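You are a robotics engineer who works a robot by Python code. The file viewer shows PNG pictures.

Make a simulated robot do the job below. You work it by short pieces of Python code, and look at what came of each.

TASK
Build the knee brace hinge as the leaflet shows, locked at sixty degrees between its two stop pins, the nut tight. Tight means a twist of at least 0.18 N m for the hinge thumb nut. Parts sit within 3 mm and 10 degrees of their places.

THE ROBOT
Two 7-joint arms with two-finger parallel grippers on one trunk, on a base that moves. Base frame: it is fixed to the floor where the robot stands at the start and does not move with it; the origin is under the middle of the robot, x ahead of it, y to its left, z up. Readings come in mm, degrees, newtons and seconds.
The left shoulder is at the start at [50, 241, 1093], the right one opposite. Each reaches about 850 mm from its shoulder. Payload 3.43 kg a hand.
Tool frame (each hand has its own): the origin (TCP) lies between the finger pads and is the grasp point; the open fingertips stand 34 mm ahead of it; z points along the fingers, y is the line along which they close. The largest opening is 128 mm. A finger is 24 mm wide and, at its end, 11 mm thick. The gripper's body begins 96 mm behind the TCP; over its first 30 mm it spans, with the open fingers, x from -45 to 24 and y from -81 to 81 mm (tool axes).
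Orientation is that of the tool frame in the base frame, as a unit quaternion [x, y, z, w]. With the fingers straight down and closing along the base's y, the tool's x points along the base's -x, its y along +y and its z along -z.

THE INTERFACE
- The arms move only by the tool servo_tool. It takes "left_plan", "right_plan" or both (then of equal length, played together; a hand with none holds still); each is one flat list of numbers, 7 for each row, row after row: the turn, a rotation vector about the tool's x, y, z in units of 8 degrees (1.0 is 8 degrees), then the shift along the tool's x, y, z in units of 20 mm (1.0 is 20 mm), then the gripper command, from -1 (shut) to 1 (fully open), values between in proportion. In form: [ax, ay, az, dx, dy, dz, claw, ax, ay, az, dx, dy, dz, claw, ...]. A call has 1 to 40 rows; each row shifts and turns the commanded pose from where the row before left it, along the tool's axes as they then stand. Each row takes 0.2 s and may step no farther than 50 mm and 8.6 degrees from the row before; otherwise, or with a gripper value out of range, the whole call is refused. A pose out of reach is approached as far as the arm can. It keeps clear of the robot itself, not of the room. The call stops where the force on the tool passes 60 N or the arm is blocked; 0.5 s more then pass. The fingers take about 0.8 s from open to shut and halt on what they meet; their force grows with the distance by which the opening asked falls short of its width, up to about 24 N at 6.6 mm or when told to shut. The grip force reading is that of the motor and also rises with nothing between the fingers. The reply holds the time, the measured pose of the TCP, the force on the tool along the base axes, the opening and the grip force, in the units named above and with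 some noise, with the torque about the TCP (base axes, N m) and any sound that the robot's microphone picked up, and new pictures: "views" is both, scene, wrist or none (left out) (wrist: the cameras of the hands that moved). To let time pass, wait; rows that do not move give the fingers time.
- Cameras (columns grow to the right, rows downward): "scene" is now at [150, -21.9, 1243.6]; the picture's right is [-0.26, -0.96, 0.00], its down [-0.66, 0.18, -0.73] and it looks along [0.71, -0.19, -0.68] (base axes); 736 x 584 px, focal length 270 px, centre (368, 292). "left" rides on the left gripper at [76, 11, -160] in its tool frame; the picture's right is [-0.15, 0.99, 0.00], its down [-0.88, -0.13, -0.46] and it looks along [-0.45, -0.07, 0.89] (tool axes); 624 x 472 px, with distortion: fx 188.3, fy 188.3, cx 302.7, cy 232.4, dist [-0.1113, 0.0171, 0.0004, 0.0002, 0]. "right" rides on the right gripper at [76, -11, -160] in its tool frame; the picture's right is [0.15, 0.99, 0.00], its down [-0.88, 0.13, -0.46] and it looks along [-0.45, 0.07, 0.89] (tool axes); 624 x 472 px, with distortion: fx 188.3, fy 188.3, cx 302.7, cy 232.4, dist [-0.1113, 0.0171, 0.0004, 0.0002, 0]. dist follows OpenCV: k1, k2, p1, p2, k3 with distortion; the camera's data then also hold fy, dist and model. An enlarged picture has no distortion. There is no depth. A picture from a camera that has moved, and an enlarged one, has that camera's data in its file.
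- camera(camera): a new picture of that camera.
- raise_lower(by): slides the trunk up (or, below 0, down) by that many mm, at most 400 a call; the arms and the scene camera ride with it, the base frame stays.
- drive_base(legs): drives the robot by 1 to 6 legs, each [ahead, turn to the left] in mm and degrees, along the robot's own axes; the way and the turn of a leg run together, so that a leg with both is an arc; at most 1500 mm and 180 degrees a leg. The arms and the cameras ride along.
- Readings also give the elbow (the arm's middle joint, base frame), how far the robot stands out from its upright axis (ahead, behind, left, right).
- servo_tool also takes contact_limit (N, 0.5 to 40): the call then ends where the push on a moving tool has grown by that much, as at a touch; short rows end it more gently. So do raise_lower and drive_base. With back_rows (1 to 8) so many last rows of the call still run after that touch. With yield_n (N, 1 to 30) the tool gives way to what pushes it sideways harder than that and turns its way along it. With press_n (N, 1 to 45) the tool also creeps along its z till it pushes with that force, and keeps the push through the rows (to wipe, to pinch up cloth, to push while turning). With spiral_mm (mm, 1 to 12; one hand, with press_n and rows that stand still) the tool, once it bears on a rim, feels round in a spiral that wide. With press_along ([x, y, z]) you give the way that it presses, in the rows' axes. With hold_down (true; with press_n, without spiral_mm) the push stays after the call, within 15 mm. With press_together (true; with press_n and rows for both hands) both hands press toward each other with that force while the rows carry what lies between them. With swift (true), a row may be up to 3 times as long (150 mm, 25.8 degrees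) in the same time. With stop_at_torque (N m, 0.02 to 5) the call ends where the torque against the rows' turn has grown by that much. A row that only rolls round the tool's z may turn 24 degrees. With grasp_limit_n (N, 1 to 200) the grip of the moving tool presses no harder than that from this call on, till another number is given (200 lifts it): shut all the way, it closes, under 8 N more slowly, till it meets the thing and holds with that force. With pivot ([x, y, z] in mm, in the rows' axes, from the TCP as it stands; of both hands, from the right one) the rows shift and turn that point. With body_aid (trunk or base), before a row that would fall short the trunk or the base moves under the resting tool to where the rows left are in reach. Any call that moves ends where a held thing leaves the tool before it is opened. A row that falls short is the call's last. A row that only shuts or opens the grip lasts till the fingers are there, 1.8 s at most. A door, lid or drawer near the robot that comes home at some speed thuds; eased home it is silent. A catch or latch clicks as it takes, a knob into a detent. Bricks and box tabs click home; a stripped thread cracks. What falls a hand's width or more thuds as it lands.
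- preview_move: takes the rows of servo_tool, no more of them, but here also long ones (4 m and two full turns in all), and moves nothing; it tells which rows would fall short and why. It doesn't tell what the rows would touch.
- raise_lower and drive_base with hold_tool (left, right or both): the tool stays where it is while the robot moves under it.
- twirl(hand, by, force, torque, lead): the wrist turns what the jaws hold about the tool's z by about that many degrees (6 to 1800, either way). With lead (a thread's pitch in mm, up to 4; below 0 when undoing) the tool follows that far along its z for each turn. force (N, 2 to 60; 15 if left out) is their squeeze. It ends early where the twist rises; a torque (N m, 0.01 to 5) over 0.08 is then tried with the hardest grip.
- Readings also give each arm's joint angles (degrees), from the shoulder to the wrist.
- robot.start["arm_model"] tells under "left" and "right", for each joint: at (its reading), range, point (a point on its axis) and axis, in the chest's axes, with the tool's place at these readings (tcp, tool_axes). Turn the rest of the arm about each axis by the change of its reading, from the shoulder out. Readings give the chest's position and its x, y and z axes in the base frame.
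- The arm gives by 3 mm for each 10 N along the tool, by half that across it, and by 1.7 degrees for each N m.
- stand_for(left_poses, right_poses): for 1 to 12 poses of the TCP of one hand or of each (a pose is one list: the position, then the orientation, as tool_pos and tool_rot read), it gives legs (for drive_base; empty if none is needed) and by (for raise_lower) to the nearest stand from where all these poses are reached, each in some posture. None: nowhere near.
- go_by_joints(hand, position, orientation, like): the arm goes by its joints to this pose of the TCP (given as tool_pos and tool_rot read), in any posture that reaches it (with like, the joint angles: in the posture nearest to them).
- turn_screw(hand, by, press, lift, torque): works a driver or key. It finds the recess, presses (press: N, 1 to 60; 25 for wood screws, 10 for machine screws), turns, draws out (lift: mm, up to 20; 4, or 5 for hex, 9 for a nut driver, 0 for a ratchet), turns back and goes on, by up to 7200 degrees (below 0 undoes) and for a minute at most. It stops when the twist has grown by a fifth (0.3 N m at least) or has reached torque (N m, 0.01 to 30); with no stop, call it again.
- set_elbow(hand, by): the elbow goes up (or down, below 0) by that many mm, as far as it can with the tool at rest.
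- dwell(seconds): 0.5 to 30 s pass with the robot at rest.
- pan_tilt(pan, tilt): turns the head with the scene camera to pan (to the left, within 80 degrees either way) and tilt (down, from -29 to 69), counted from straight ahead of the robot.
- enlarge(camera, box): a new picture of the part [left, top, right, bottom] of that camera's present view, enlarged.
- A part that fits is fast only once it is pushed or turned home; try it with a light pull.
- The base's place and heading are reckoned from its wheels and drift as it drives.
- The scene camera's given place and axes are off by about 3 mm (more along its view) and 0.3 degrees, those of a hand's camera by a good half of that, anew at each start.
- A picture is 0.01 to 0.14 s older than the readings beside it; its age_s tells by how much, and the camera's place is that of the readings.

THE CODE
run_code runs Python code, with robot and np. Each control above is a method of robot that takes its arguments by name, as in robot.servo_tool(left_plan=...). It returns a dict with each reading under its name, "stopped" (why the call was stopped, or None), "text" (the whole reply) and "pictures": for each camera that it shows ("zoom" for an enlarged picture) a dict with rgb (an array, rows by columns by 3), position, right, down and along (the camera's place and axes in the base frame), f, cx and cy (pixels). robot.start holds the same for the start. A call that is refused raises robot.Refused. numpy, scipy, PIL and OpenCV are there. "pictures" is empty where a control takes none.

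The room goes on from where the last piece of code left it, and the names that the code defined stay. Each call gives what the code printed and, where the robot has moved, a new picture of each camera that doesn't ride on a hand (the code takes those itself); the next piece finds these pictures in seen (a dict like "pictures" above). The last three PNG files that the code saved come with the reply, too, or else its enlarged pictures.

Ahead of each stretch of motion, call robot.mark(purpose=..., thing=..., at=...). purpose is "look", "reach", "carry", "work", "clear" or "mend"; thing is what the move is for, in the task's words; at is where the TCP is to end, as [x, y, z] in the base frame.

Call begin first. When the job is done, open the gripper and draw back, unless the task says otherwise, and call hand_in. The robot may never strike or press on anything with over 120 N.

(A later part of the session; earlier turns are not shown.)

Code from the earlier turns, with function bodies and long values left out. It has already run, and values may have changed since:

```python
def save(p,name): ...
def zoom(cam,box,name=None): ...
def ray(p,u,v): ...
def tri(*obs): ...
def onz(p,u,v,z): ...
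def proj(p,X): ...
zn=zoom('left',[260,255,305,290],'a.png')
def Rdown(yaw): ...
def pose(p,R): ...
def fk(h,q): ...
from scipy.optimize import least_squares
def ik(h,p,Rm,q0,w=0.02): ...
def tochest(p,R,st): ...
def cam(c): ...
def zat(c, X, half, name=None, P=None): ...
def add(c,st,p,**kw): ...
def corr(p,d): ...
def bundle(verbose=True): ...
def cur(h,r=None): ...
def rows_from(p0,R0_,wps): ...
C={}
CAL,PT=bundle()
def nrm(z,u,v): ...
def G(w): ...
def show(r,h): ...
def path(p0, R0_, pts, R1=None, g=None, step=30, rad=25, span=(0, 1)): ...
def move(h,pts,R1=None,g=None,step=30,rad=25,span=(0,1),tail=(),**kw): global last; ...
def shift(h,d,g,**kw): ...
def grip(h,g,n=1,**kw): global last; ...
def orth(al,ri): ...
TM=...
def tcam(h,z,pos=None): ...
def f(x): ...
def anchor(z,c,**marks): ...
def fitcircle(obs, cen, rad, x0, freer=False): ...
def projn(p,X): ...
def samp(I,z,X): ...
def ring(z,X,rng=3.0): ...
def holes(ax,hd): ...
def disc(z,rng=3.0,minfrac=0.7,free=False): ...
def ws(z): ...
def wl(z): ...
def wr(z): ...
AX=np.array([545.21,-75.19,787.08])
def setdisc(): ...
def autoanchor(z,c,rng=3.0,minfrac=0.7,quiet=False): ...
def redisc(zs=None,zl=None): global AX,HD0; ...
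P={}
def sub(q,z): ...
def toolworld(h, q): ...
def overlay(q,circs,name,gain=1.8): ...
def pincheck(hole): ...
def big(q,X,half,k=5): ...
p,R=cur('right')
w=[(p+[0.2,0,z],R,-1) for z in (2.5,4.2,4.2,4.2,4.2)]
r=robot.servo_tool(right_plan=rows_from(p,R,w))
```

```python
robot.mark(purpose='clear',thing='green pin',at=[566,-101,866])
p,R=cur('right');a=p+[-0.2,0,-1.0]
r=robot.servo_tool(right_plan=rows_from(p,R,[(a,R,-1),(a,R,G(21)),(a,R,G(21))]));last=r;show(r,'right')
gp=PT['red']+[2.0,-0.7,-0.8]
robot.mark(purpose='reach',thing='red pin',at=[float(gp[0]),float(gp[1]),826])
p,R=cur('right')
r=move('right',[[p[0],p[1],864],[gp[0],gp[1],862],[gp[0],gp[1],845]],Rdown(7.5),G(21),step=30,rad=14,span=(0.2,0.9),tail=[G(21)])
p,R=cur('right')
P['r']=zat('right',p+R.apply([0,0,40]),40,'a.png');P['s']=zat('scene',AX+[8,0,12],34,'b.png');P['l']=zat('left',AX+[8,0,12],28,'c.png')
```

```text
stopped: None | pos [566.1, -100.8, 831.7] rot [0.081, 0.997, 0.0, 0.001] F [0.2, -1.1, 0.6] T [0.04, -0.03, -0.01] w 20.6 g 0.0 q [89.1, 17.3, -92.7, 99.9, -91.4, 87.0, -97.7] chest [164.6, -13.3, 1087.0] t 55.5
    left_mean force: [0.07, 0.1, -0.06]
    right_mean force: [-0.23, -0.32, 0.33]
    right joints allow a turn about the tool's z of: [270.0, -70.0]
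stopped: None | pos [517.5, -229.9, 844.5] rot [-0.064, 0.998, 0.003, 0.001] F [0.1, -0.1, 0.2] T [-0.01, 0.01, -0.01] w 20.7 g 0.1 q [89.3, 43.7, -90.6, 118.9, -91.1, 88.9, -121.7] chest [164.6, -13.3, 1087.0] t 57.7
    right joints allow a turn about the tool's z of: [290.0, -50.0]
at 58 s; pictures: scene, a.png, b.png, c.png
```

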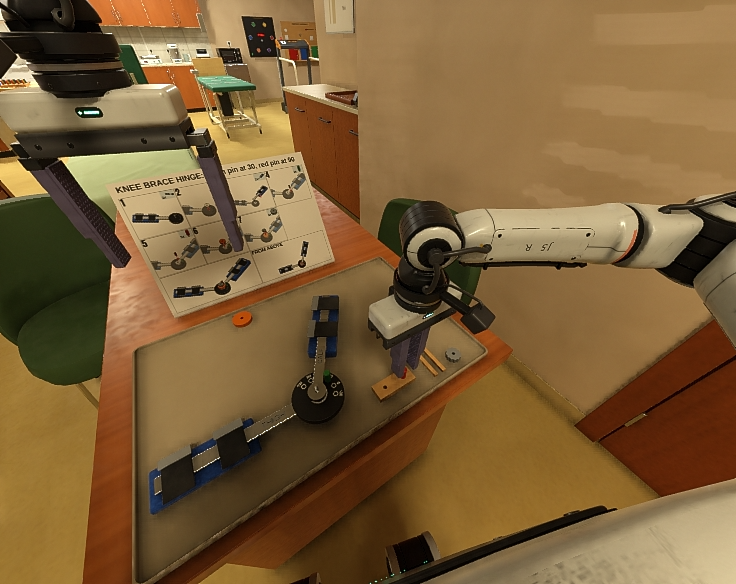

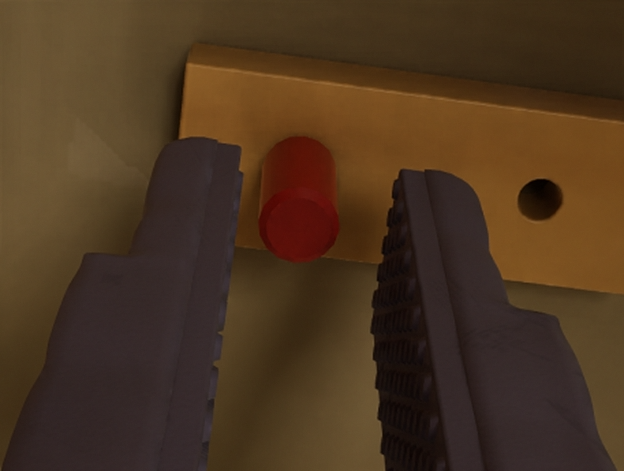

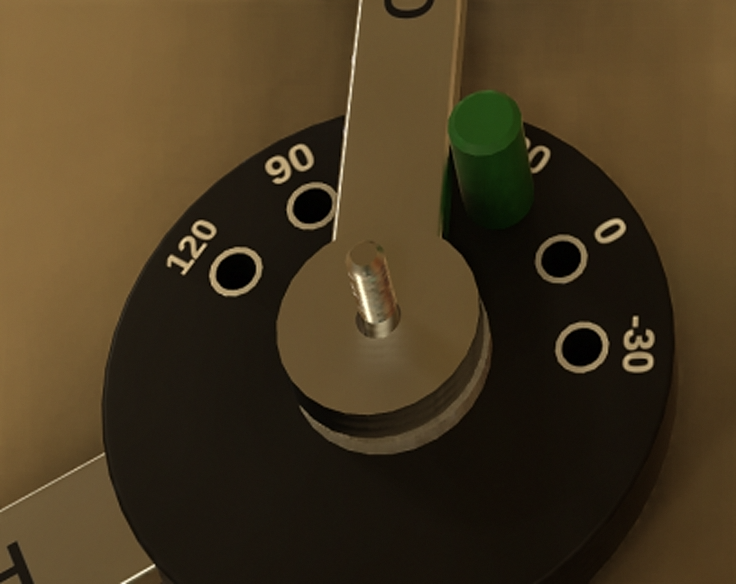

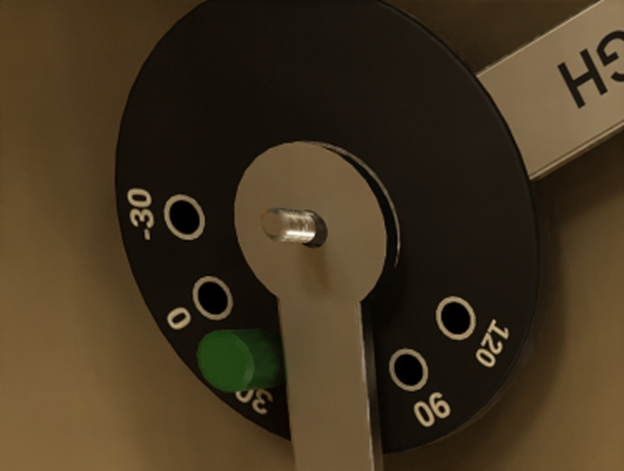

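```python
a=disc(ws(P['s']));print(a)
AX=np.r_[a[0][:2],AX[2]];HD0=a[0][2]+0.17;setdisc()
es=autoanchor(P['s'],'scene');el=autoanchor(P['l'],'left',rng=5)
X,e=tri((es,485.5,119.5),(el,223,361));print('green top',X-PT['h30'],e)
u=np.array([np.cos(np.radians(HD0+60)),np.sin(np.radians(HD0+60)),0]);n=np.array([-u[1],u[0],0])
for q,pts in ((es,[(335,238),(360,2),(441,236),(456,2)]),(el,[(360,305),(371,468),(279,300),(292,468)])):
    print([(round(float((onz(q,*x,798.3)-AX)@u),1),round(float((onz(q,*x,798.3)-AX)@n),2)) for x in pts])
t=tcam('right',P['r']);c=onz(t,299,228,41.7);print(c)
p,R=cur('right')
r=move('right',[p+R.apply([c[0]*.6,c[1]*.6,6]),p+R.apply([c[0]*.6,c[1]*.6,18.2])],None,G(18),step=8,rad=3,contact_limit=3)
p,R=cur('right');P['r1']=zat('right',p+R.apply([0,0,34]),30,'a.png')
if not r['stopped']: r=grip('right',-1)
P['r2']=zat('right',p+R.apply([0,0,34]),30,'b.png')
```

```text
(array([545.55, -75.29, -82.56]), ['hm30', 'h0', 'h90', 'h120'], np.float64(0.0875668107613663))
scene ['hm30', 'h0', 'h90', 'h120'] shift [ 0.1   0.03 -0.13] maxres 0.11
left ['hm30', 'h0', 'h90', 'h120'] shift [ 0.12  2.85 -0.85] maxres 0.11
green top [-0.32 -0.45 25.1 ] [0.07 0.07]
[(14.6, 8.91), (58.9, 9.29), (14.2, -8.26), (58.2, -7.36)]
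[(14.0, 9.41), (46.9, 9.01), (14.4, -7.97), (48.2, -8.7)]
[-2.03 -1.22 41.7 ]
stopped: None | pos [519.3, -229.7, 825.6] rot [-0.068, 0.998, 0.003, 0.002] F [-0.5, -0.2, -0.2] T [-0.02, -0.04, -0.04] w 17.5 g 0.0 q [87.2, 43.4, -91.9, 118.2, -93.7, 87.2, -122.5] chest [164.6, -13.3, 1087.0] t 59.0
    right joints allow a turn about the tool's z of: [290.0, -50.0]
stopped: None | pos [519.3, -229.9, 825.6] rot [-0.067, 0.998, 0.002, 0.002] F [-0.1, -0.4, 0.4] T [0.0, -0.05, 0.02] w 10.7 g 23.8 q [87.2, 43.4, -92.0, 118.2, -93.7, 87.2, -122.5] chest [164.6, -13.3, 1087.0] t 60.2
    left_mean force: [0.13, -0.06, -0.12]
    right_mean force: [0.14, -0.11, -0.16]
    right joints allow a turn about the tool's z of: [290.0, -50.0]
at 60 s; pictures: scene, a.png, b.png
```

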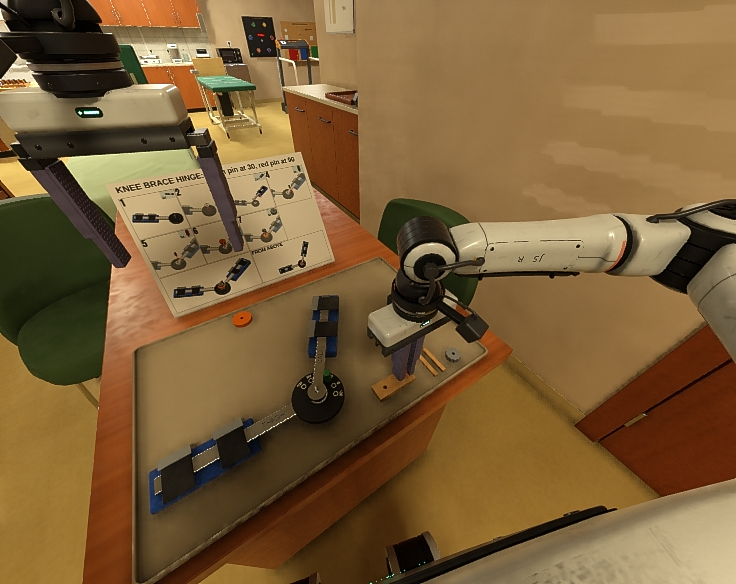

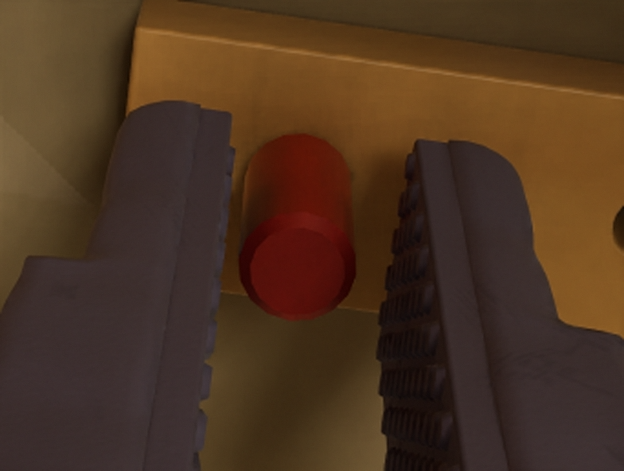

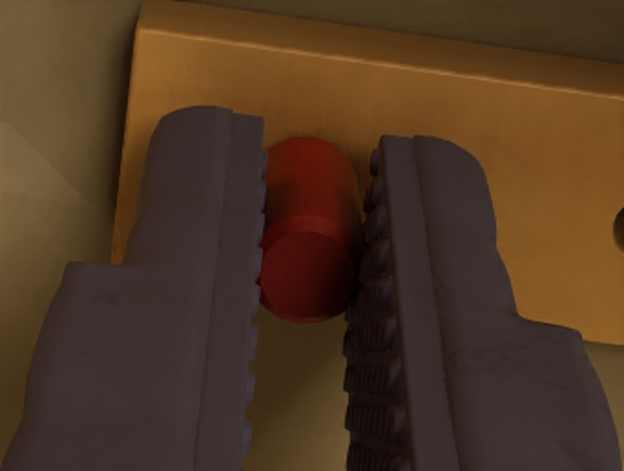

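```python
PINT=onz(tcam('right',P['r2']),307,275.5,21.8);print(PINT)
Rt=Rdown(-5);tp=PT['h90']+[2.2,-1.1,0]-Rt.apply([PINT[0],PINT[1],0])
robot.mark(purpose='carry',thing='red pin',at=[float(tp[0]),float(tp[1]),833.5])
p,R=cur('right')
w=[(p+[0,0,z],R,-1) for z in (2,6,12)]+path(p+[0,0,12],R,[[p[0],p[1],878],[tp[0],tp[1],886],[tp[0],tp[1],861]],Rt,-1,step=28,rad=14,span=(0.15,0.85))
w+=[(w[-1][0]+[0,0,-z],Rt,-1) for z in (4,6,7)]
r=robot.servo_tool(right_plan=rows_from(p,R,w));last=r;show(r,'right')
d=pincheck('h90')
```

```text
[ 0.01  0.05 21.8 ]
stopped: None | pos [579.3, -73.7, 853.6] rot [0.044, 0.999, -0.002, 0.0] F [-0.2, -0.9, -1.1] T [0.01, 0.0, 0.02] w 10.7 g 24.2 q [90.9, 11.5, -90.8, 93.6, -89.1, 89.6, -102.5] chest [164.6, -13.3, 1086.9] t 63.9
    right joints allow a turn about the tool's z of: [270.0, -70.0]
right ['hm30', 'h0', 'h120'] shift [ 0.2   0.87 -0.78] maxres 0.08
scene ['hm30', 'h0', 'h90', 'h120'] shift [ 0.05  0.07 -0.06] maxres 0.09
pin top - hole [-0.01 -1.72 44.99] axis [-0.001, -0.001, -1.0] tcp meas-read [-3.1   0.75  0.27]
at 64 s; pictures: scene, a.png, b.png
```

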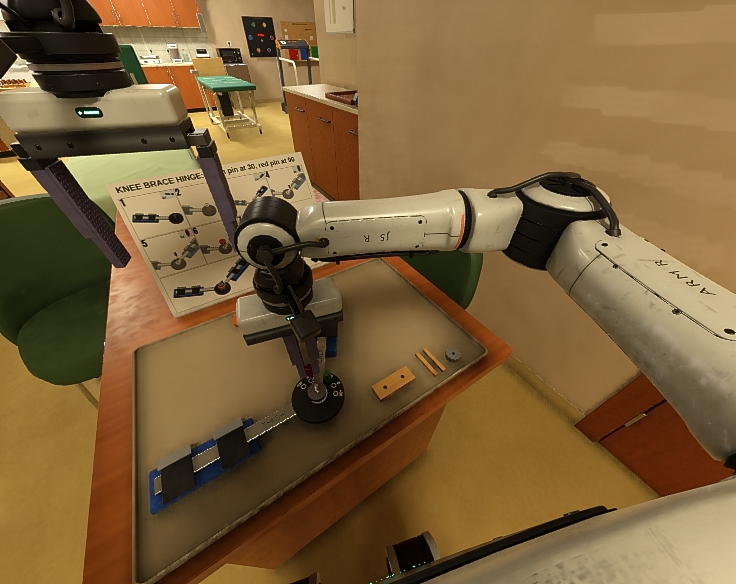

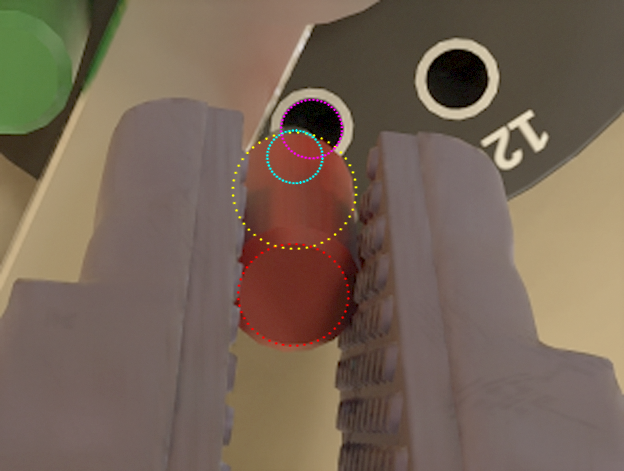

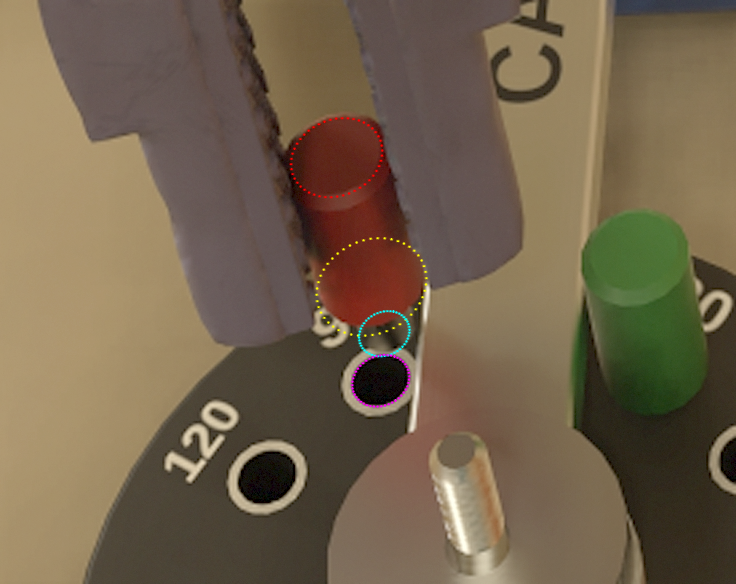

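```python
r=shift('right',[0.2,1.4,-5.5],-1,step=3)
d=pincheck('h90')
```

```text
stopped: None | pos [578.1, -72.5, 848.7] rot [0.044, 0.999, -0.003, 0.0] F [-0.3, -0.2, 0.0] T [0.01, -0.02, 0.0] w 10.7 g 23.7 q [90.6, 11.4, -91.1, 93.5, -89.5, 89.2, -102.5] chest [164.6, -13.3, 1086.9] t 64.8
    right joints allow a turn about the tool's z of: [270.0, -70.0]
right ['hm30', 'h0', 'h120'] shift [ 0.16  1.3  -1.41] maxres 0.12
scene ['hm30', 'h0', 'h120'] shift [ 0.1  -0.01 -0.18] maxres 0.10
pin top - hole [ 0.35 -1.36 41.02] axis [-0.002, 0.0, -1.0] tcp meas-read [-1.53 -0.12  1.2 ]
at 65 s; pictures: scene, a.png, b.png
```

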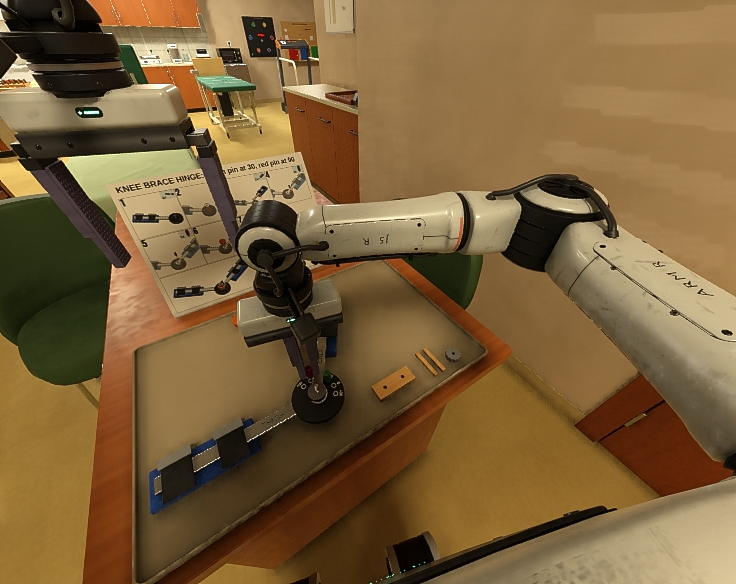

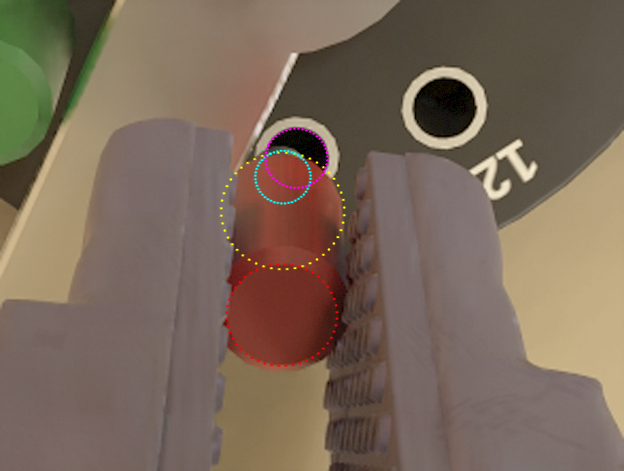

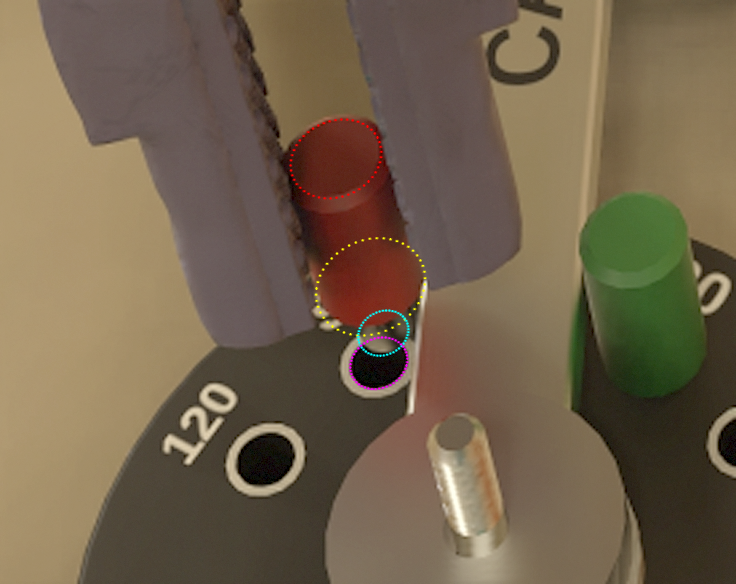

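```python
r=shift('right',[-0.1,1.3,-2.0],-1,step=2)
d=pincheck('h90')
if np.linalg.norm(d[:2]-[0.1,0.1])<0.7:
    p,R=cur('right');a=p+[(0.1-d[0])*.7,(0.1-d[1])*.7,-0.5]
    w=[(a+[0,0,-z],R,-1) for z in (0.3,1.5,2.5,3.5,5,7,9.5,11.5,13,14,15,16)]
    r=robot.servo_tool(right_plan=rows_from(p,R,w),contact_limit=5);last=r;show(r,'right')
    d=pincheck('h90')
```

```text
stopped: None | pos [579.0, -71.3, 846.9] rot [0.044, 0.999, -0.003, 0.0] F [-0.8, 0.1, 0.6] T [0.01, -0.01, 0.03] w 10.7 g 23.7 q [90.3, 11.0, -91.3, 93.2, -89.7, 89.0, -102.4] chest [164.7, -13.3, 1086.9] t 65.6
    right joints allow a turn about the tool's z of: [270.0, -70.0]
right ['hm30', 'h0', 'h120'] shift [ 0.03  0.9  -0.22] maxres 0.05
scene ['hm30', 'h0', 'h120'] shift [ 0.29  0.06 -0.27] maxres 0.09
pin top - hole [ 0.61  0.87 38.9 ] axis [-0.002, 0.0, -1.0] tcp meas-read [-2.18  0.91  0.88]
at 66 s; pictures: scene, a.png, b.png
```

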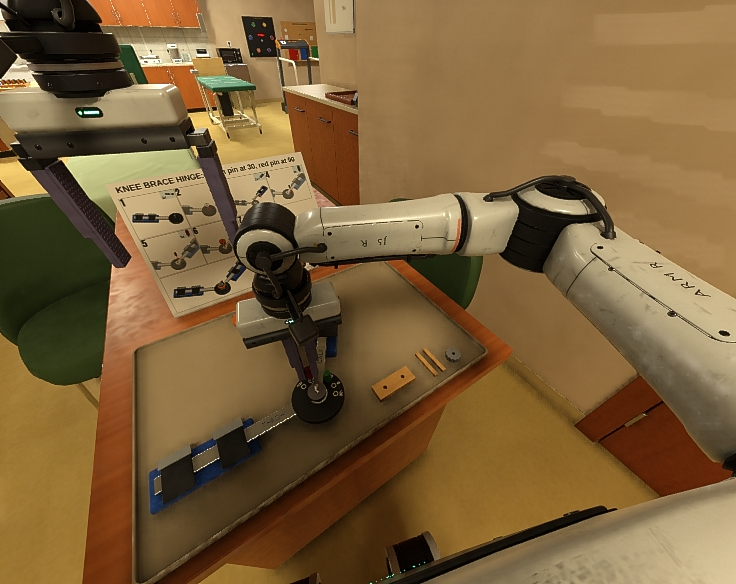

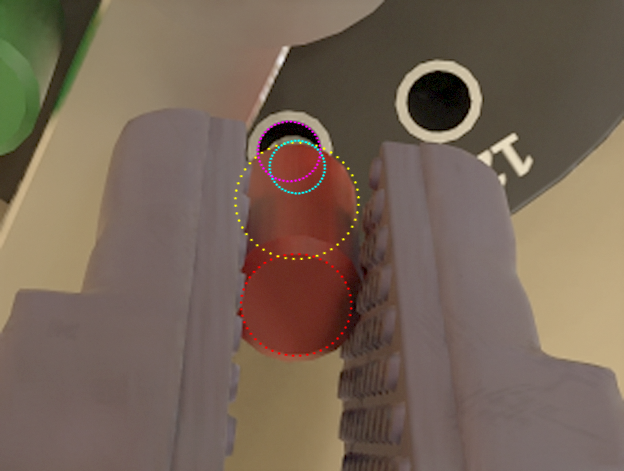

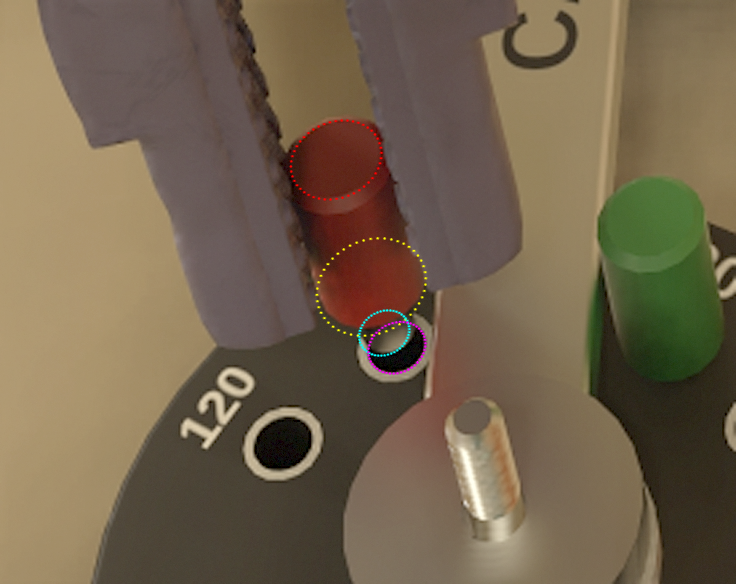

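```python
p,R=cur('right');a=p+[-0.45,-0.55,-0.5]
w=[(a+[0,0,-z],R,-1) for z in (0.2,1.2,2.2,3.2,4.7,6.7,9,11,12.5,13.5,14.5,15.5)]
r=robot.servo_tool(right_plan=rows_from(p,R,w),contact_limit=5);last=r;show(r,'right')
d=pincheck('h90')
```

```text
stopped: stopped in row 6 (right hand): the force on the tool changed by as much as was asked; the commanded pose now lies on the row's line, as far along as the tool got | pos [578.8, -72.6, 844.0] rot [0.044, 0.999, -0.002, 0.0] F [-0.3, -0.5, 0.6] T [-0.05, 0.02, 0.01] w 10.7 g 24.5 q [90.1, 11.2, -91.5, 93.4, -90.0, 88.8, -102.4] chest [164.5, -13.3, 1086.9] t 67.3
    right joints allow a turn about the tool's z of: [270.0, -70.0]
    stopped in row 6 (right hand): the force on the tool changed by as much as was asked; the commanded pose now lies on the row's line, as far along as the tool got
right ['hm30', 'h0', 'h120'] shift [-1.15  1.15 -0.58] maxres 0.11
scene ['hm30', 'h0', 'h120'] shift [ 0.31  0.09 -0.25] maxres 0.08
pin top - hole [ 0.02 -0.1  36.29] axis [-0.001, 0.001, -1.0] tcp meas-read [-2.57  1.23  1.18]
at 67 s; pictures: scene, a.png, b.png
```

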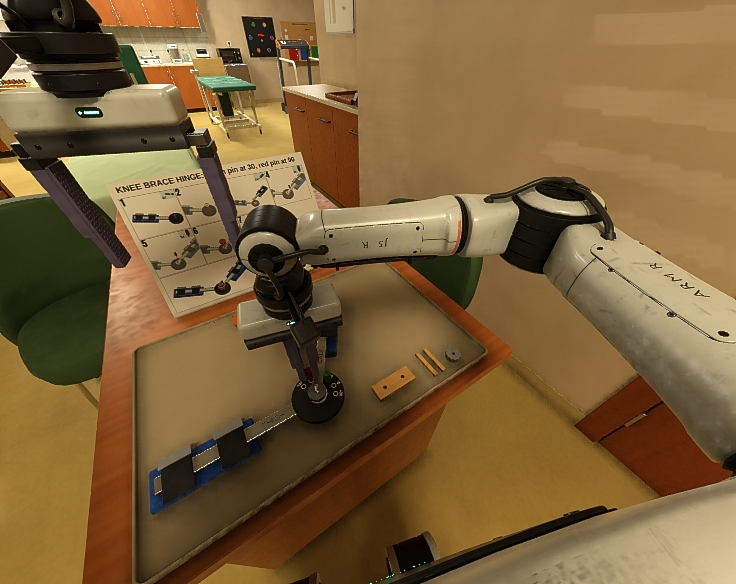

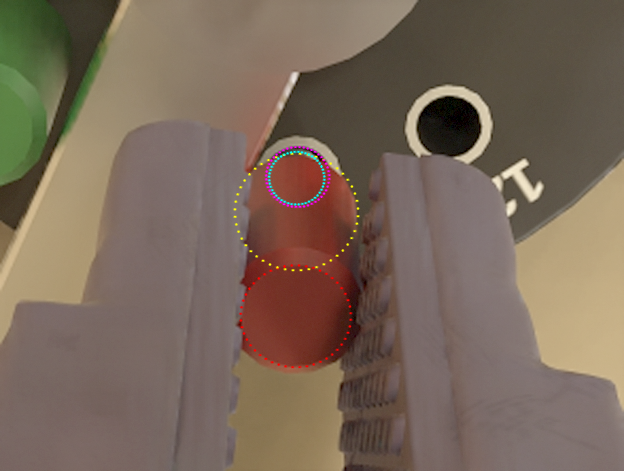

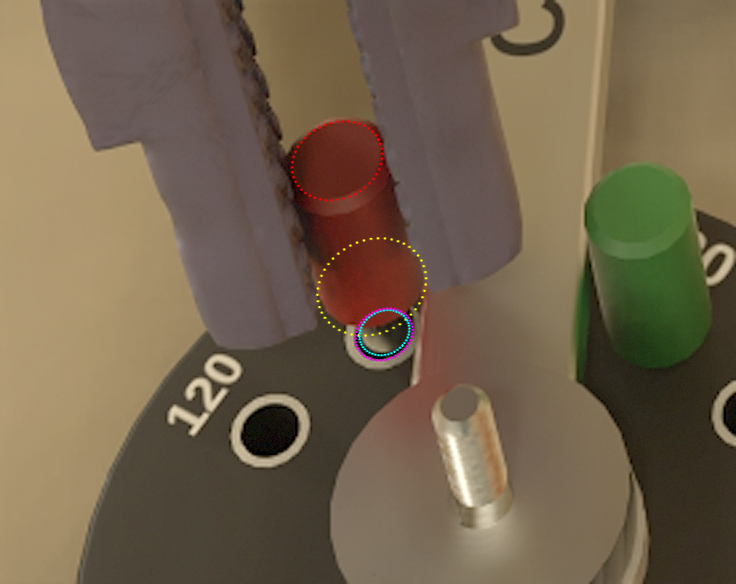

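```python
p,R=cur('right')
er=autoanchor(zat('right',AX+[12,0,0],48),'right');es=autoanchor(zat('scene',AX+[12,0,0],34),'scene')
def avg(c,X,half,n=4):
    P_=cam(c);zs=[zat(c,X,half,P=P_) for i in range(n)];z=dict(zs[0]);z['rgb']=np.mean([a['rgb'] for a in zs],0).astype(np.uint8);return z
pw,Rw=toolworld('right',er);top=pw+Rw@PINT
zs=sub(es,avg('scene',PT['h90']+[0,0,14],9));zr=sub(er,avg('right',p+R.apply([0,0,46]),12))
cs=[(top,4.8,(255,255,255)),(top-[0,0,23.5],6,(255,255,0))]
overlay(zs,cs,'a.png',2.2);overlay(zr,cs,'b.png',2.2)
zl=zat('left',PT['h90']+[0,0,10],14,'c.png')
```

```text
right ['hm30', 'h0', 'h120'] shift [-1.16  1.14 -0.57] maxres 0.11
scene ['hm30', 'h0', 'h120'] shift [ 0.31  0.09 -0.26] maxres 0.08
at 67 s; pictures: a.png, b.png, c.png
```

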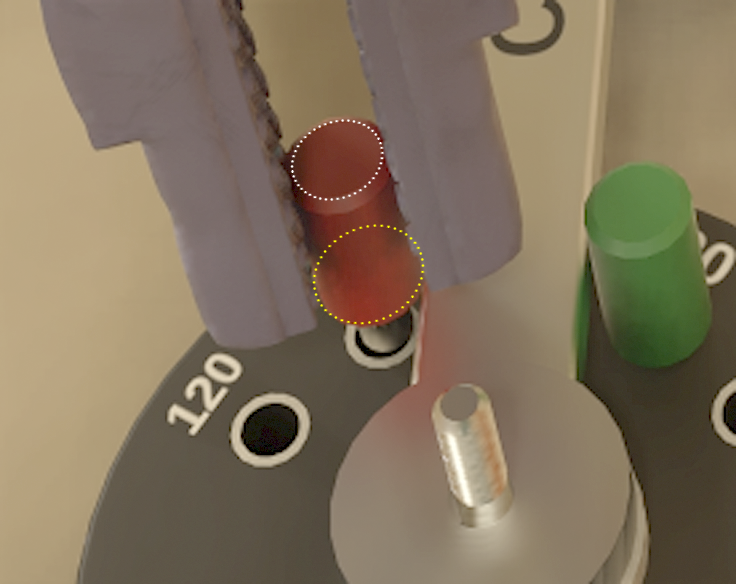

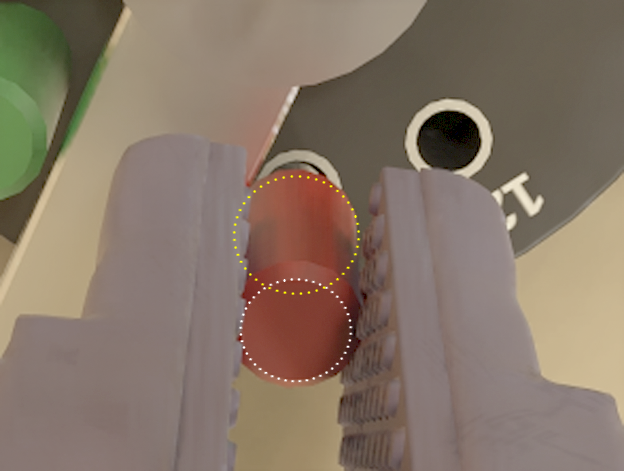

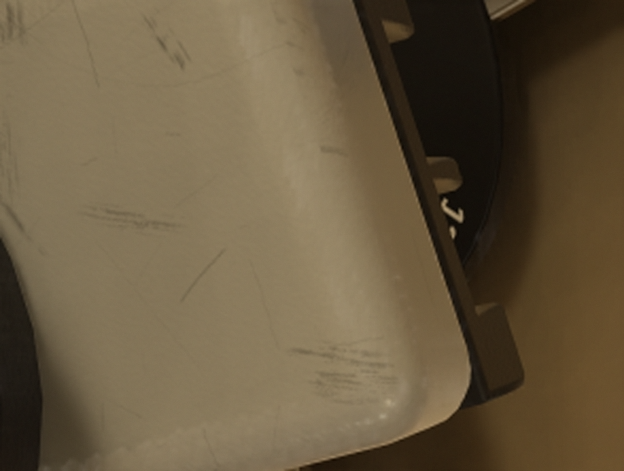

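```python
p,R=cur('right');a=p+[0.2,0.5,0.3]
w=[(a+[0,0,-z],R,-1) for z in (0,0.5,1.5,2.5,4,6,8,9.5,10.5,11.5,12.5,13.3)]
r=robot.servo_tool(right_plan=rows_from(p,R,w),contact_limit=6);last=r;show(r,'right')
d=pincheck('h90')
```

```text
stopped: None | pos [579.1, -73.1, 833.0] rot [0.044, 0.999, -0.002, 0.0] F [-0.7, 0.4, 1.9] T [0.0, 0.01, 0.0] w 10.7 g 24.0 q [89.0, 11.2, -92.4, 93.2, -91.1, 87.7, -102.5] chest [164.4, -13.3, 1087.0] t 70.0
    right joints allow a turn about the tool's z of: [270.0, -70.0]
right ['hm30', 'h0'] shift [-0.73  0.59  0.14] maxres 0.05
scene ['hm30', 'h0', 'h120'] shift [ 0.16  0.01 -0.23] maxres 0.04
pin top - hole [ 0.72 -0.22 22.98] axis [-0.002, 0.001, -1.0] tcp meas-read [-2.16  1.6  -1.14]
at 70 s; pictures: scene, a.png, b.png
```

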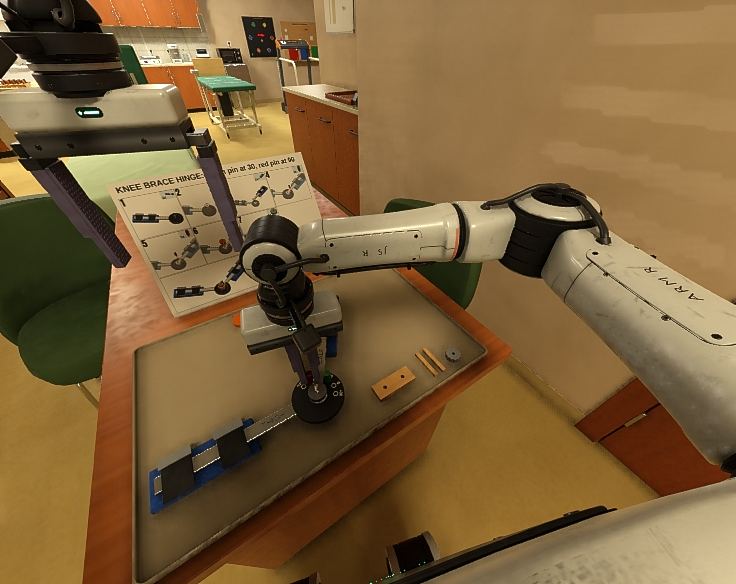

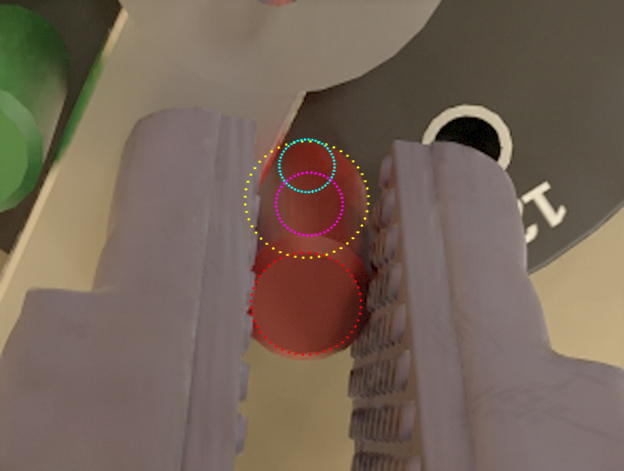

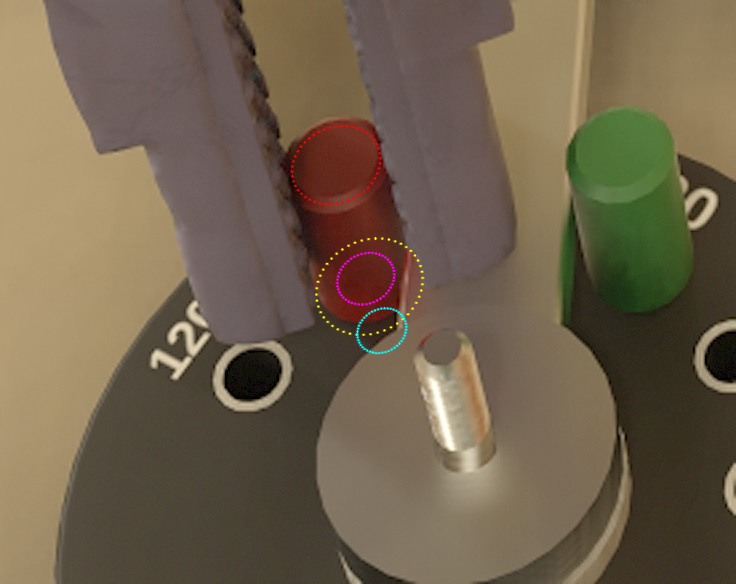

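```python
robot.mark(purpose='work',thing='red pin',at=[579,-73,833])
p,R=cur('right')
r=robot.servo_tool(right_plan=rows_from(p,R,[(p+[0,0,-z],R,-1) for z in (1.5,3,3,3)]));last=r;show(r,'right')
robot.mark(purpose='clear',thing='red pin',at=[579,-73,866])
p,R=cur('right');a=p+[0,0,3.6]
r=robot.servo_tool(right_plan=rows_from(p,R,[(a,R,-1),(a,R,G(17.5)),(a,R,G(17.5))]));last=r;show(r,'right')
gp=PT['nut']+[2.0,-1.0,-0.8]
robot.mark(purpose='reach',thing='thumb nut',at=[float(gp[0]),float(gp[1]),807])
p,R=cur('right')
r=move('right',[[p[0],p[1],872],[gp[0],gp[1],862],[gp[0],gp[1],832]],Rdown(-10),lambda s:G(17.5 if s<0.2 else 40),step=36,rad=16,span=(0.2,0.9),tail=[G(40)])
p,R=cur('right')
N={}
N['r']=zat('right',p+R.apply([0,0,50]),50,'a.png');N['s']=zat('scene',AX+[8,0,12],34,'b.png');N['l']=zat('left',AX+[8,0,12],28);N['cap']=zat('scene',[800,25,776],30,'c.png')
```

```text
stopped: None | pos [579.2, -72.9, 832.9] rot [0.045, 0.999, -0.003, -0.001] F [-2.3, -3.3, 12.1] T [-0.05, 0.03, -0.01] w 10.7 g 23.9 q [88.9, 11.0, -92.4, 92.9, -91.1, 87.8, -102.5] chest [163.9, -13.4, 1087.0] t 70.9
    left_mean force: [-0.37, -0.28, 0.07]
    right_mean force: [-1.84, -2.62, 11.96]
    right joints allow a turn about the tool's z of: [270.0, -70.0]
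stopped: None | pos [580.5, -71.9, 831.7] rot [0.044, 0.999, -0.002, -0.005] F [-0.5, 0.9, 2.3] T [-0.01, -0.01, 0.01] w 17.8 g 0.1 q [88.8, 11.1, -92.4, 92.8, -90.9, 87.8, -102.9] chest [164.4, -13.2, 1086.9] t 72.0
    left_mean force: [0.24, 0.23, -0.13]
    right_mean force: [-0.06, -0.1, 2.69]
    right joints allow a turn about the tool's z of: [270.0, -70.0]
stopped: None | pos [517.6, -348.8, 831.8] rot [0.087, 0.996, 0.003, 0.002] F [0.1, 1.1, 0.8] T [-0.02, 0.0, 0.02] w 39.6 g 0.2 q [87.8, 62.2, -91.5, 116.4, -92.4, 86.9, -125.3] chest [164.7, -13.3, 1087.1] t 75.0
    right joints allow a turn about the tool's z of: [290.0, -40.0]
at 75 s; pictures: scene, a.png, b.png, c.png
```

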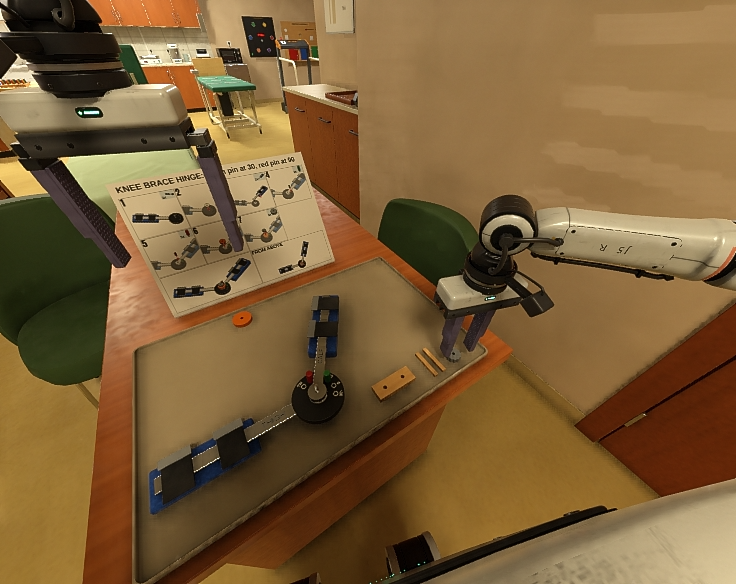

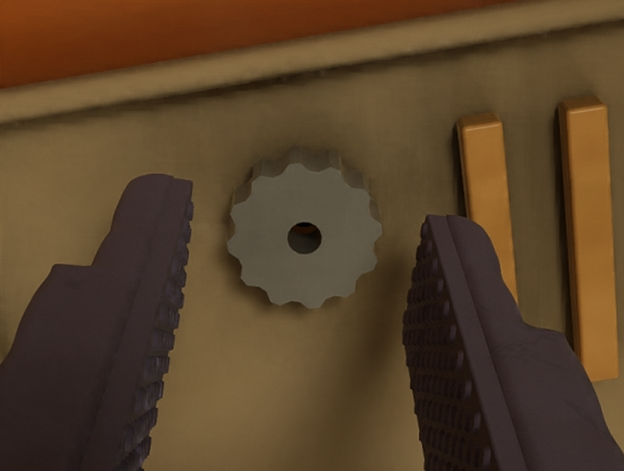

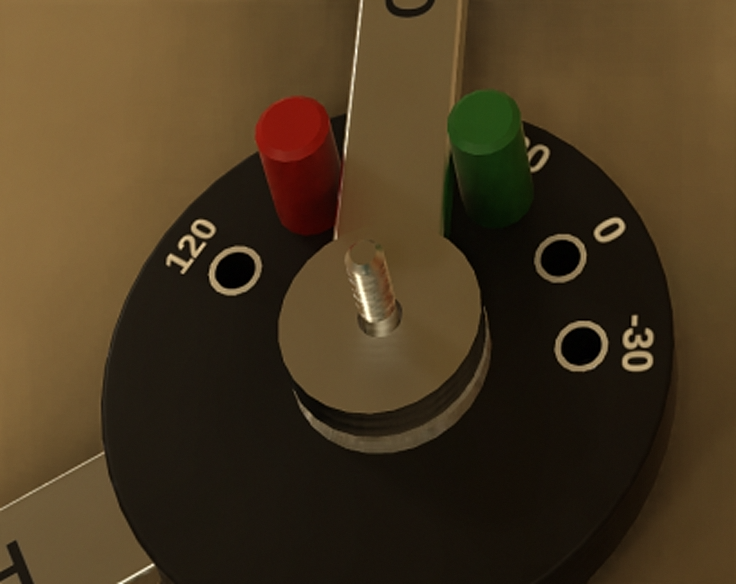

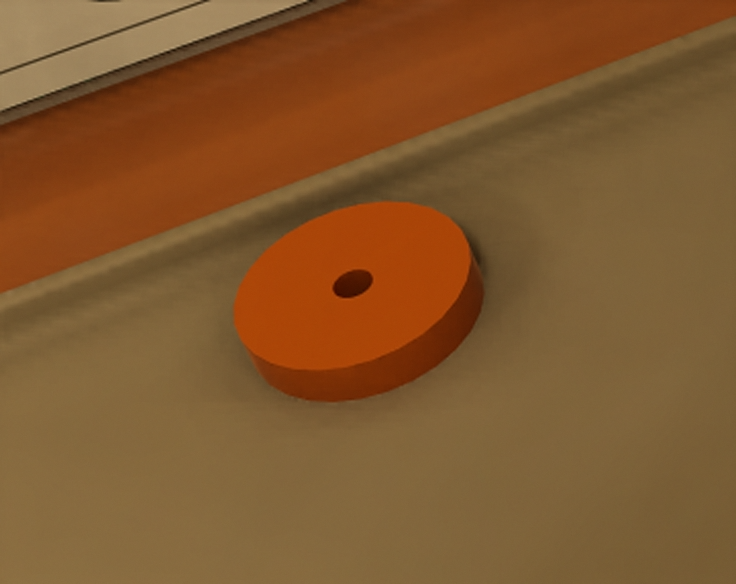

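```python
a=disc(ws(N['s']));print(a)
AX=np.r_[a[0][:2],AX[2]];HD0=a[0][2]+0.17;setdisc()
es=autoanchor(N['s'],'scene');el=autoanchor(N['l'],'left',rng=5)
rt=onz(es,293,124,AX[2]+25);print('red top',rt-PT['h90'])
overlay(el,[(rt,4.8,(255,255,255)),(onz(es,485,119,AX[2]+25),4.8,(255,255,255))],'a.png')
cs_=ws(N['cap'])
for z in (776,778,780):
    print(z,onz(cs_,352.5,283.5,z),[round(float(np.linalg.norm(onz(cs_,*x,z)-onz(cs_,352.5,283.5,z))),1) for x in [(234,315),(395,201),(471,255),(310,370)]],'rim',onz(cs_,300,190,772))
z0=corr(zl_:=dict(zn),CAL['left'])
CAP=onz(cs_,352.5,283.5,778)
overlay(cs_,[(CAP,21,(255,255,255)),(CAP-[0,0,10],21,(0,255,255))],'b.png',1.3)
p,R=cur('left')
r=robot.preview_move(left_plan=rows_from(p,R,[(CAP+[0,0,60],Rdown(-5),0),(CAP+[0,0,26],Rdown(-5),0),(CAP+[0,0,100],Rdown(-5),0),([546,-75,870],Rdown(-22),0),([546,-75,830],Rdown(-22),0)]))
print(r['text'])
print(onz(ws(cam('scene')),178,318,765),onz(ws(cam('scene')),333,264,765))
```

```text
(array([545.53, -75.35, -82.49]), ['hm30', 'h0', 'h120'], np.float64(0.059803856160499436))
scene ['hm30', 'h0', 'h120'] shift [ 0.2  -0.   -0.29] maxres 0.11
left ['hm30', 'h0', 'h120'] shift [ 0.19  2.74 -0.81] maxres 0.09
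red top [ 0.17 -0.59 25.  ]
776 [801.1   28.27 776.  ] [20.8, 21.2, 21.1, 21.1] rim [835.25  35.63 772.  ]
778 [798.94  27.89 778.  ] [20.7, 21.1, 21.0, 21.0] rim [835.25  35.63 772.  ]
780 [796.79  27.52 780.  ] [20.6, 21.0, 20.9, 20.9] rim [835.25  35.63 772.  ]
every row is in reach
[875.97 166.04 765.  ] [ 923.74 -234.4   765.  ]
at 75 s; pictures: scene, a.png, b.png
```

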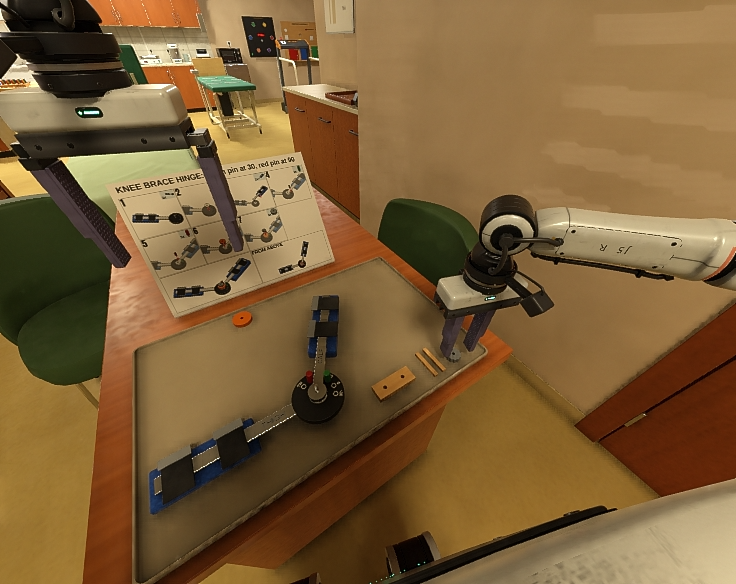

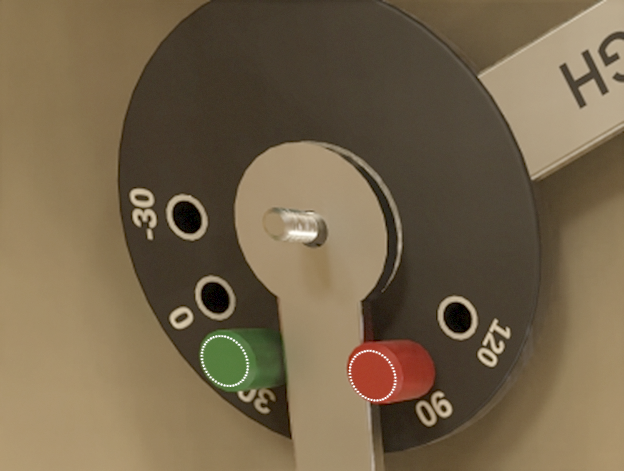

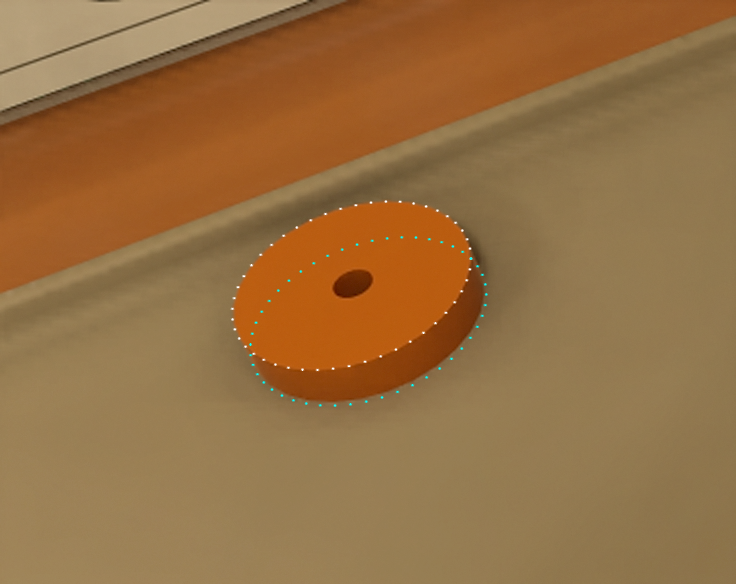

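```python
CAP=onz(cs_,352.5,283.5,776.5)
robot.mark(purpose='reach',thing='orange cap',at=[float(CAP[0]),float(CAP[1]),803.5])
r=move('left',[[CAP[0]-10,CAP[1],880],[CAP[0]+1,CAP[1]-1,827]],Rdown(-5),lambda s:G(128-76*min(1,s*1.5)),step=38,rad=40,tail=[G(52)])
p,R=cur('left')
K={}
K['l']=zat('left',p+R.apply([0,0,42]),48,'a.png');K['s']=zat('scene',p+R.apply([0,0,42]),30,'b.png')
```

```text
stopped: None | pos [799.2, 25.4, 829.2] rot [0.045, 0.999, 0.0, 0.0] F [0.9, 0.1, 0.2] T [0.02, 0.02, -0.02] w 51.5 g 0.1 q [90.3, 12.7, -96.6, 45.6, -85.2, 85.6, -142.8] chest [164.6, -13.3, 1086.9] t 77.5
    left joints allow a turn about the tool's z of: [30.0, -310.0]
at 78 s; pictures: scene, a.png, b.png
```

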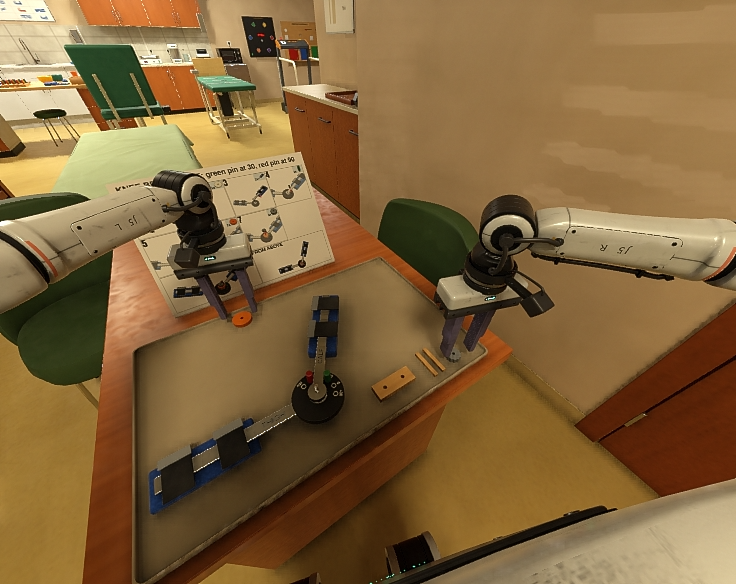

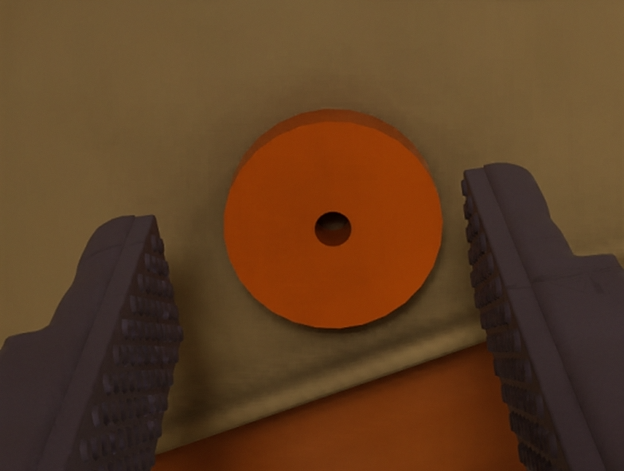

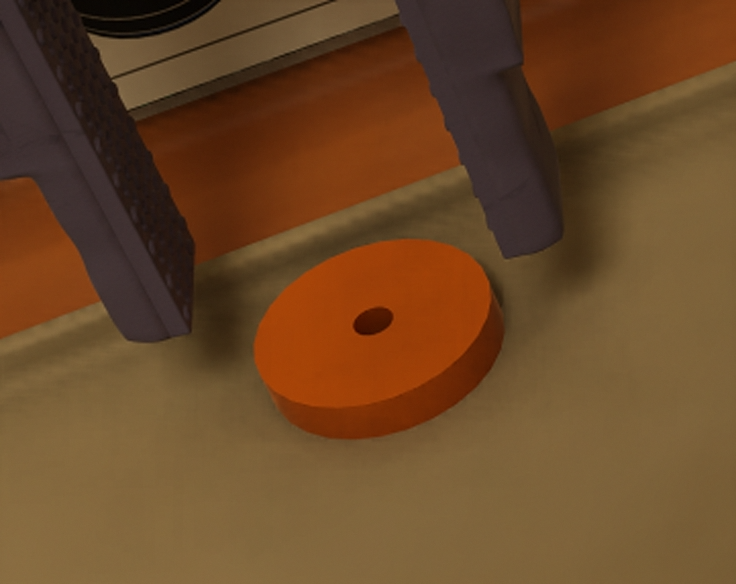

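```python
ob=[(C['l_tipP'],316,115,1,1,127.9),(C['l_tipP'],317,315,-1,1,127.9),(C['l_tipM'],303,124,1,-1,127.9),(C['l_tipM'],361,311,-1,-1,127.9),(K['l'],464,170.5,1,1,51.5),(K['l'],155,215,1,-1,51.5)]
def f(x): return np.ravel([proj(tcam('left',z,x[:3]),[sx*x[4],sy*(w/2+x[3]),34])-[u,v] for z,u,v,sx,sy,w in ob])
s=least_squares(f,[76,11,-160,1,12]);print(s.x,s.fun)
s=least_squares(lambda x:f(np.r_[x,1.05,11.79]),[76,11,-160]);print(s.x,s.fun)
TM['left'][0]=s.x[:3]
t=tcam('left',K['l'])
for zz in (50,52,54): print(zz,onz(t,333,229,zz),np.linalg.norm(onz(t,223.5,229,zz)-onz(t,442,229,zz)))
# scene camera: fingertip corners against the cap
p,R=cur('left');q=ws(K['s'])
print([proj(q,p+R.apply(v)) for v in ([11.8,26.8,34],[11.8,-26.8,34])],'seen (191,333) (503,258)')
def f2(d):
    qq=dict(q);qq['position']=q['position']+d
    return np.r_[proj(qq,p+R.apply([11.8,26.8,34]))-[191,333],proj(qq,p+R.apply([11.8,-26.8,34]))-[503,258],d*0.3]
s=least_squares(f2,np.zeros(3));print(s.x,s.fun);q['position']=q['position']+s.x
qt=dict(q);qt['position']=R.inv().apply(q['position']-p)
for k in ('right','down','along'): qt[k]=R.inv().apply(q[k])
print(tri((qt,373,320.5),(t,333,229)))
```

```text
[  77.15   11.11 -161.23    0.8    11.65] [ 0.45  2.05  0.29  2.58  0.05 -1.44 -0.49 -2.63 -0.17  0.02 -0.34 -1.13]
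[  77.5    11.15 -162.07] [ 0.2   1.5   0.06  3.48  0.12 -2.02 -0.01 -1.86  0.61 -0.46 -1.2  -1.37]
50 [-1.41  2.67 50.  ] 40.90828033555221
52 [-2.15  2.59 52.  ] 41.29408747492725
54 [-2.9   2.51 54.  ] 41.6798946143023
[array([199.27, 334.54]), array([513.87, 260.37])] seen (191,333) (503,258)
[-2.89 -1.81  1.52] [-0.75 -0.58  0.81  0.59 -0.87 -0.54  0.45]
(array([-3.78,  2.38, 56.3 ]), array([0.05, 0.05]))
at 78 s; pictures: none, as the robot has not moved
```

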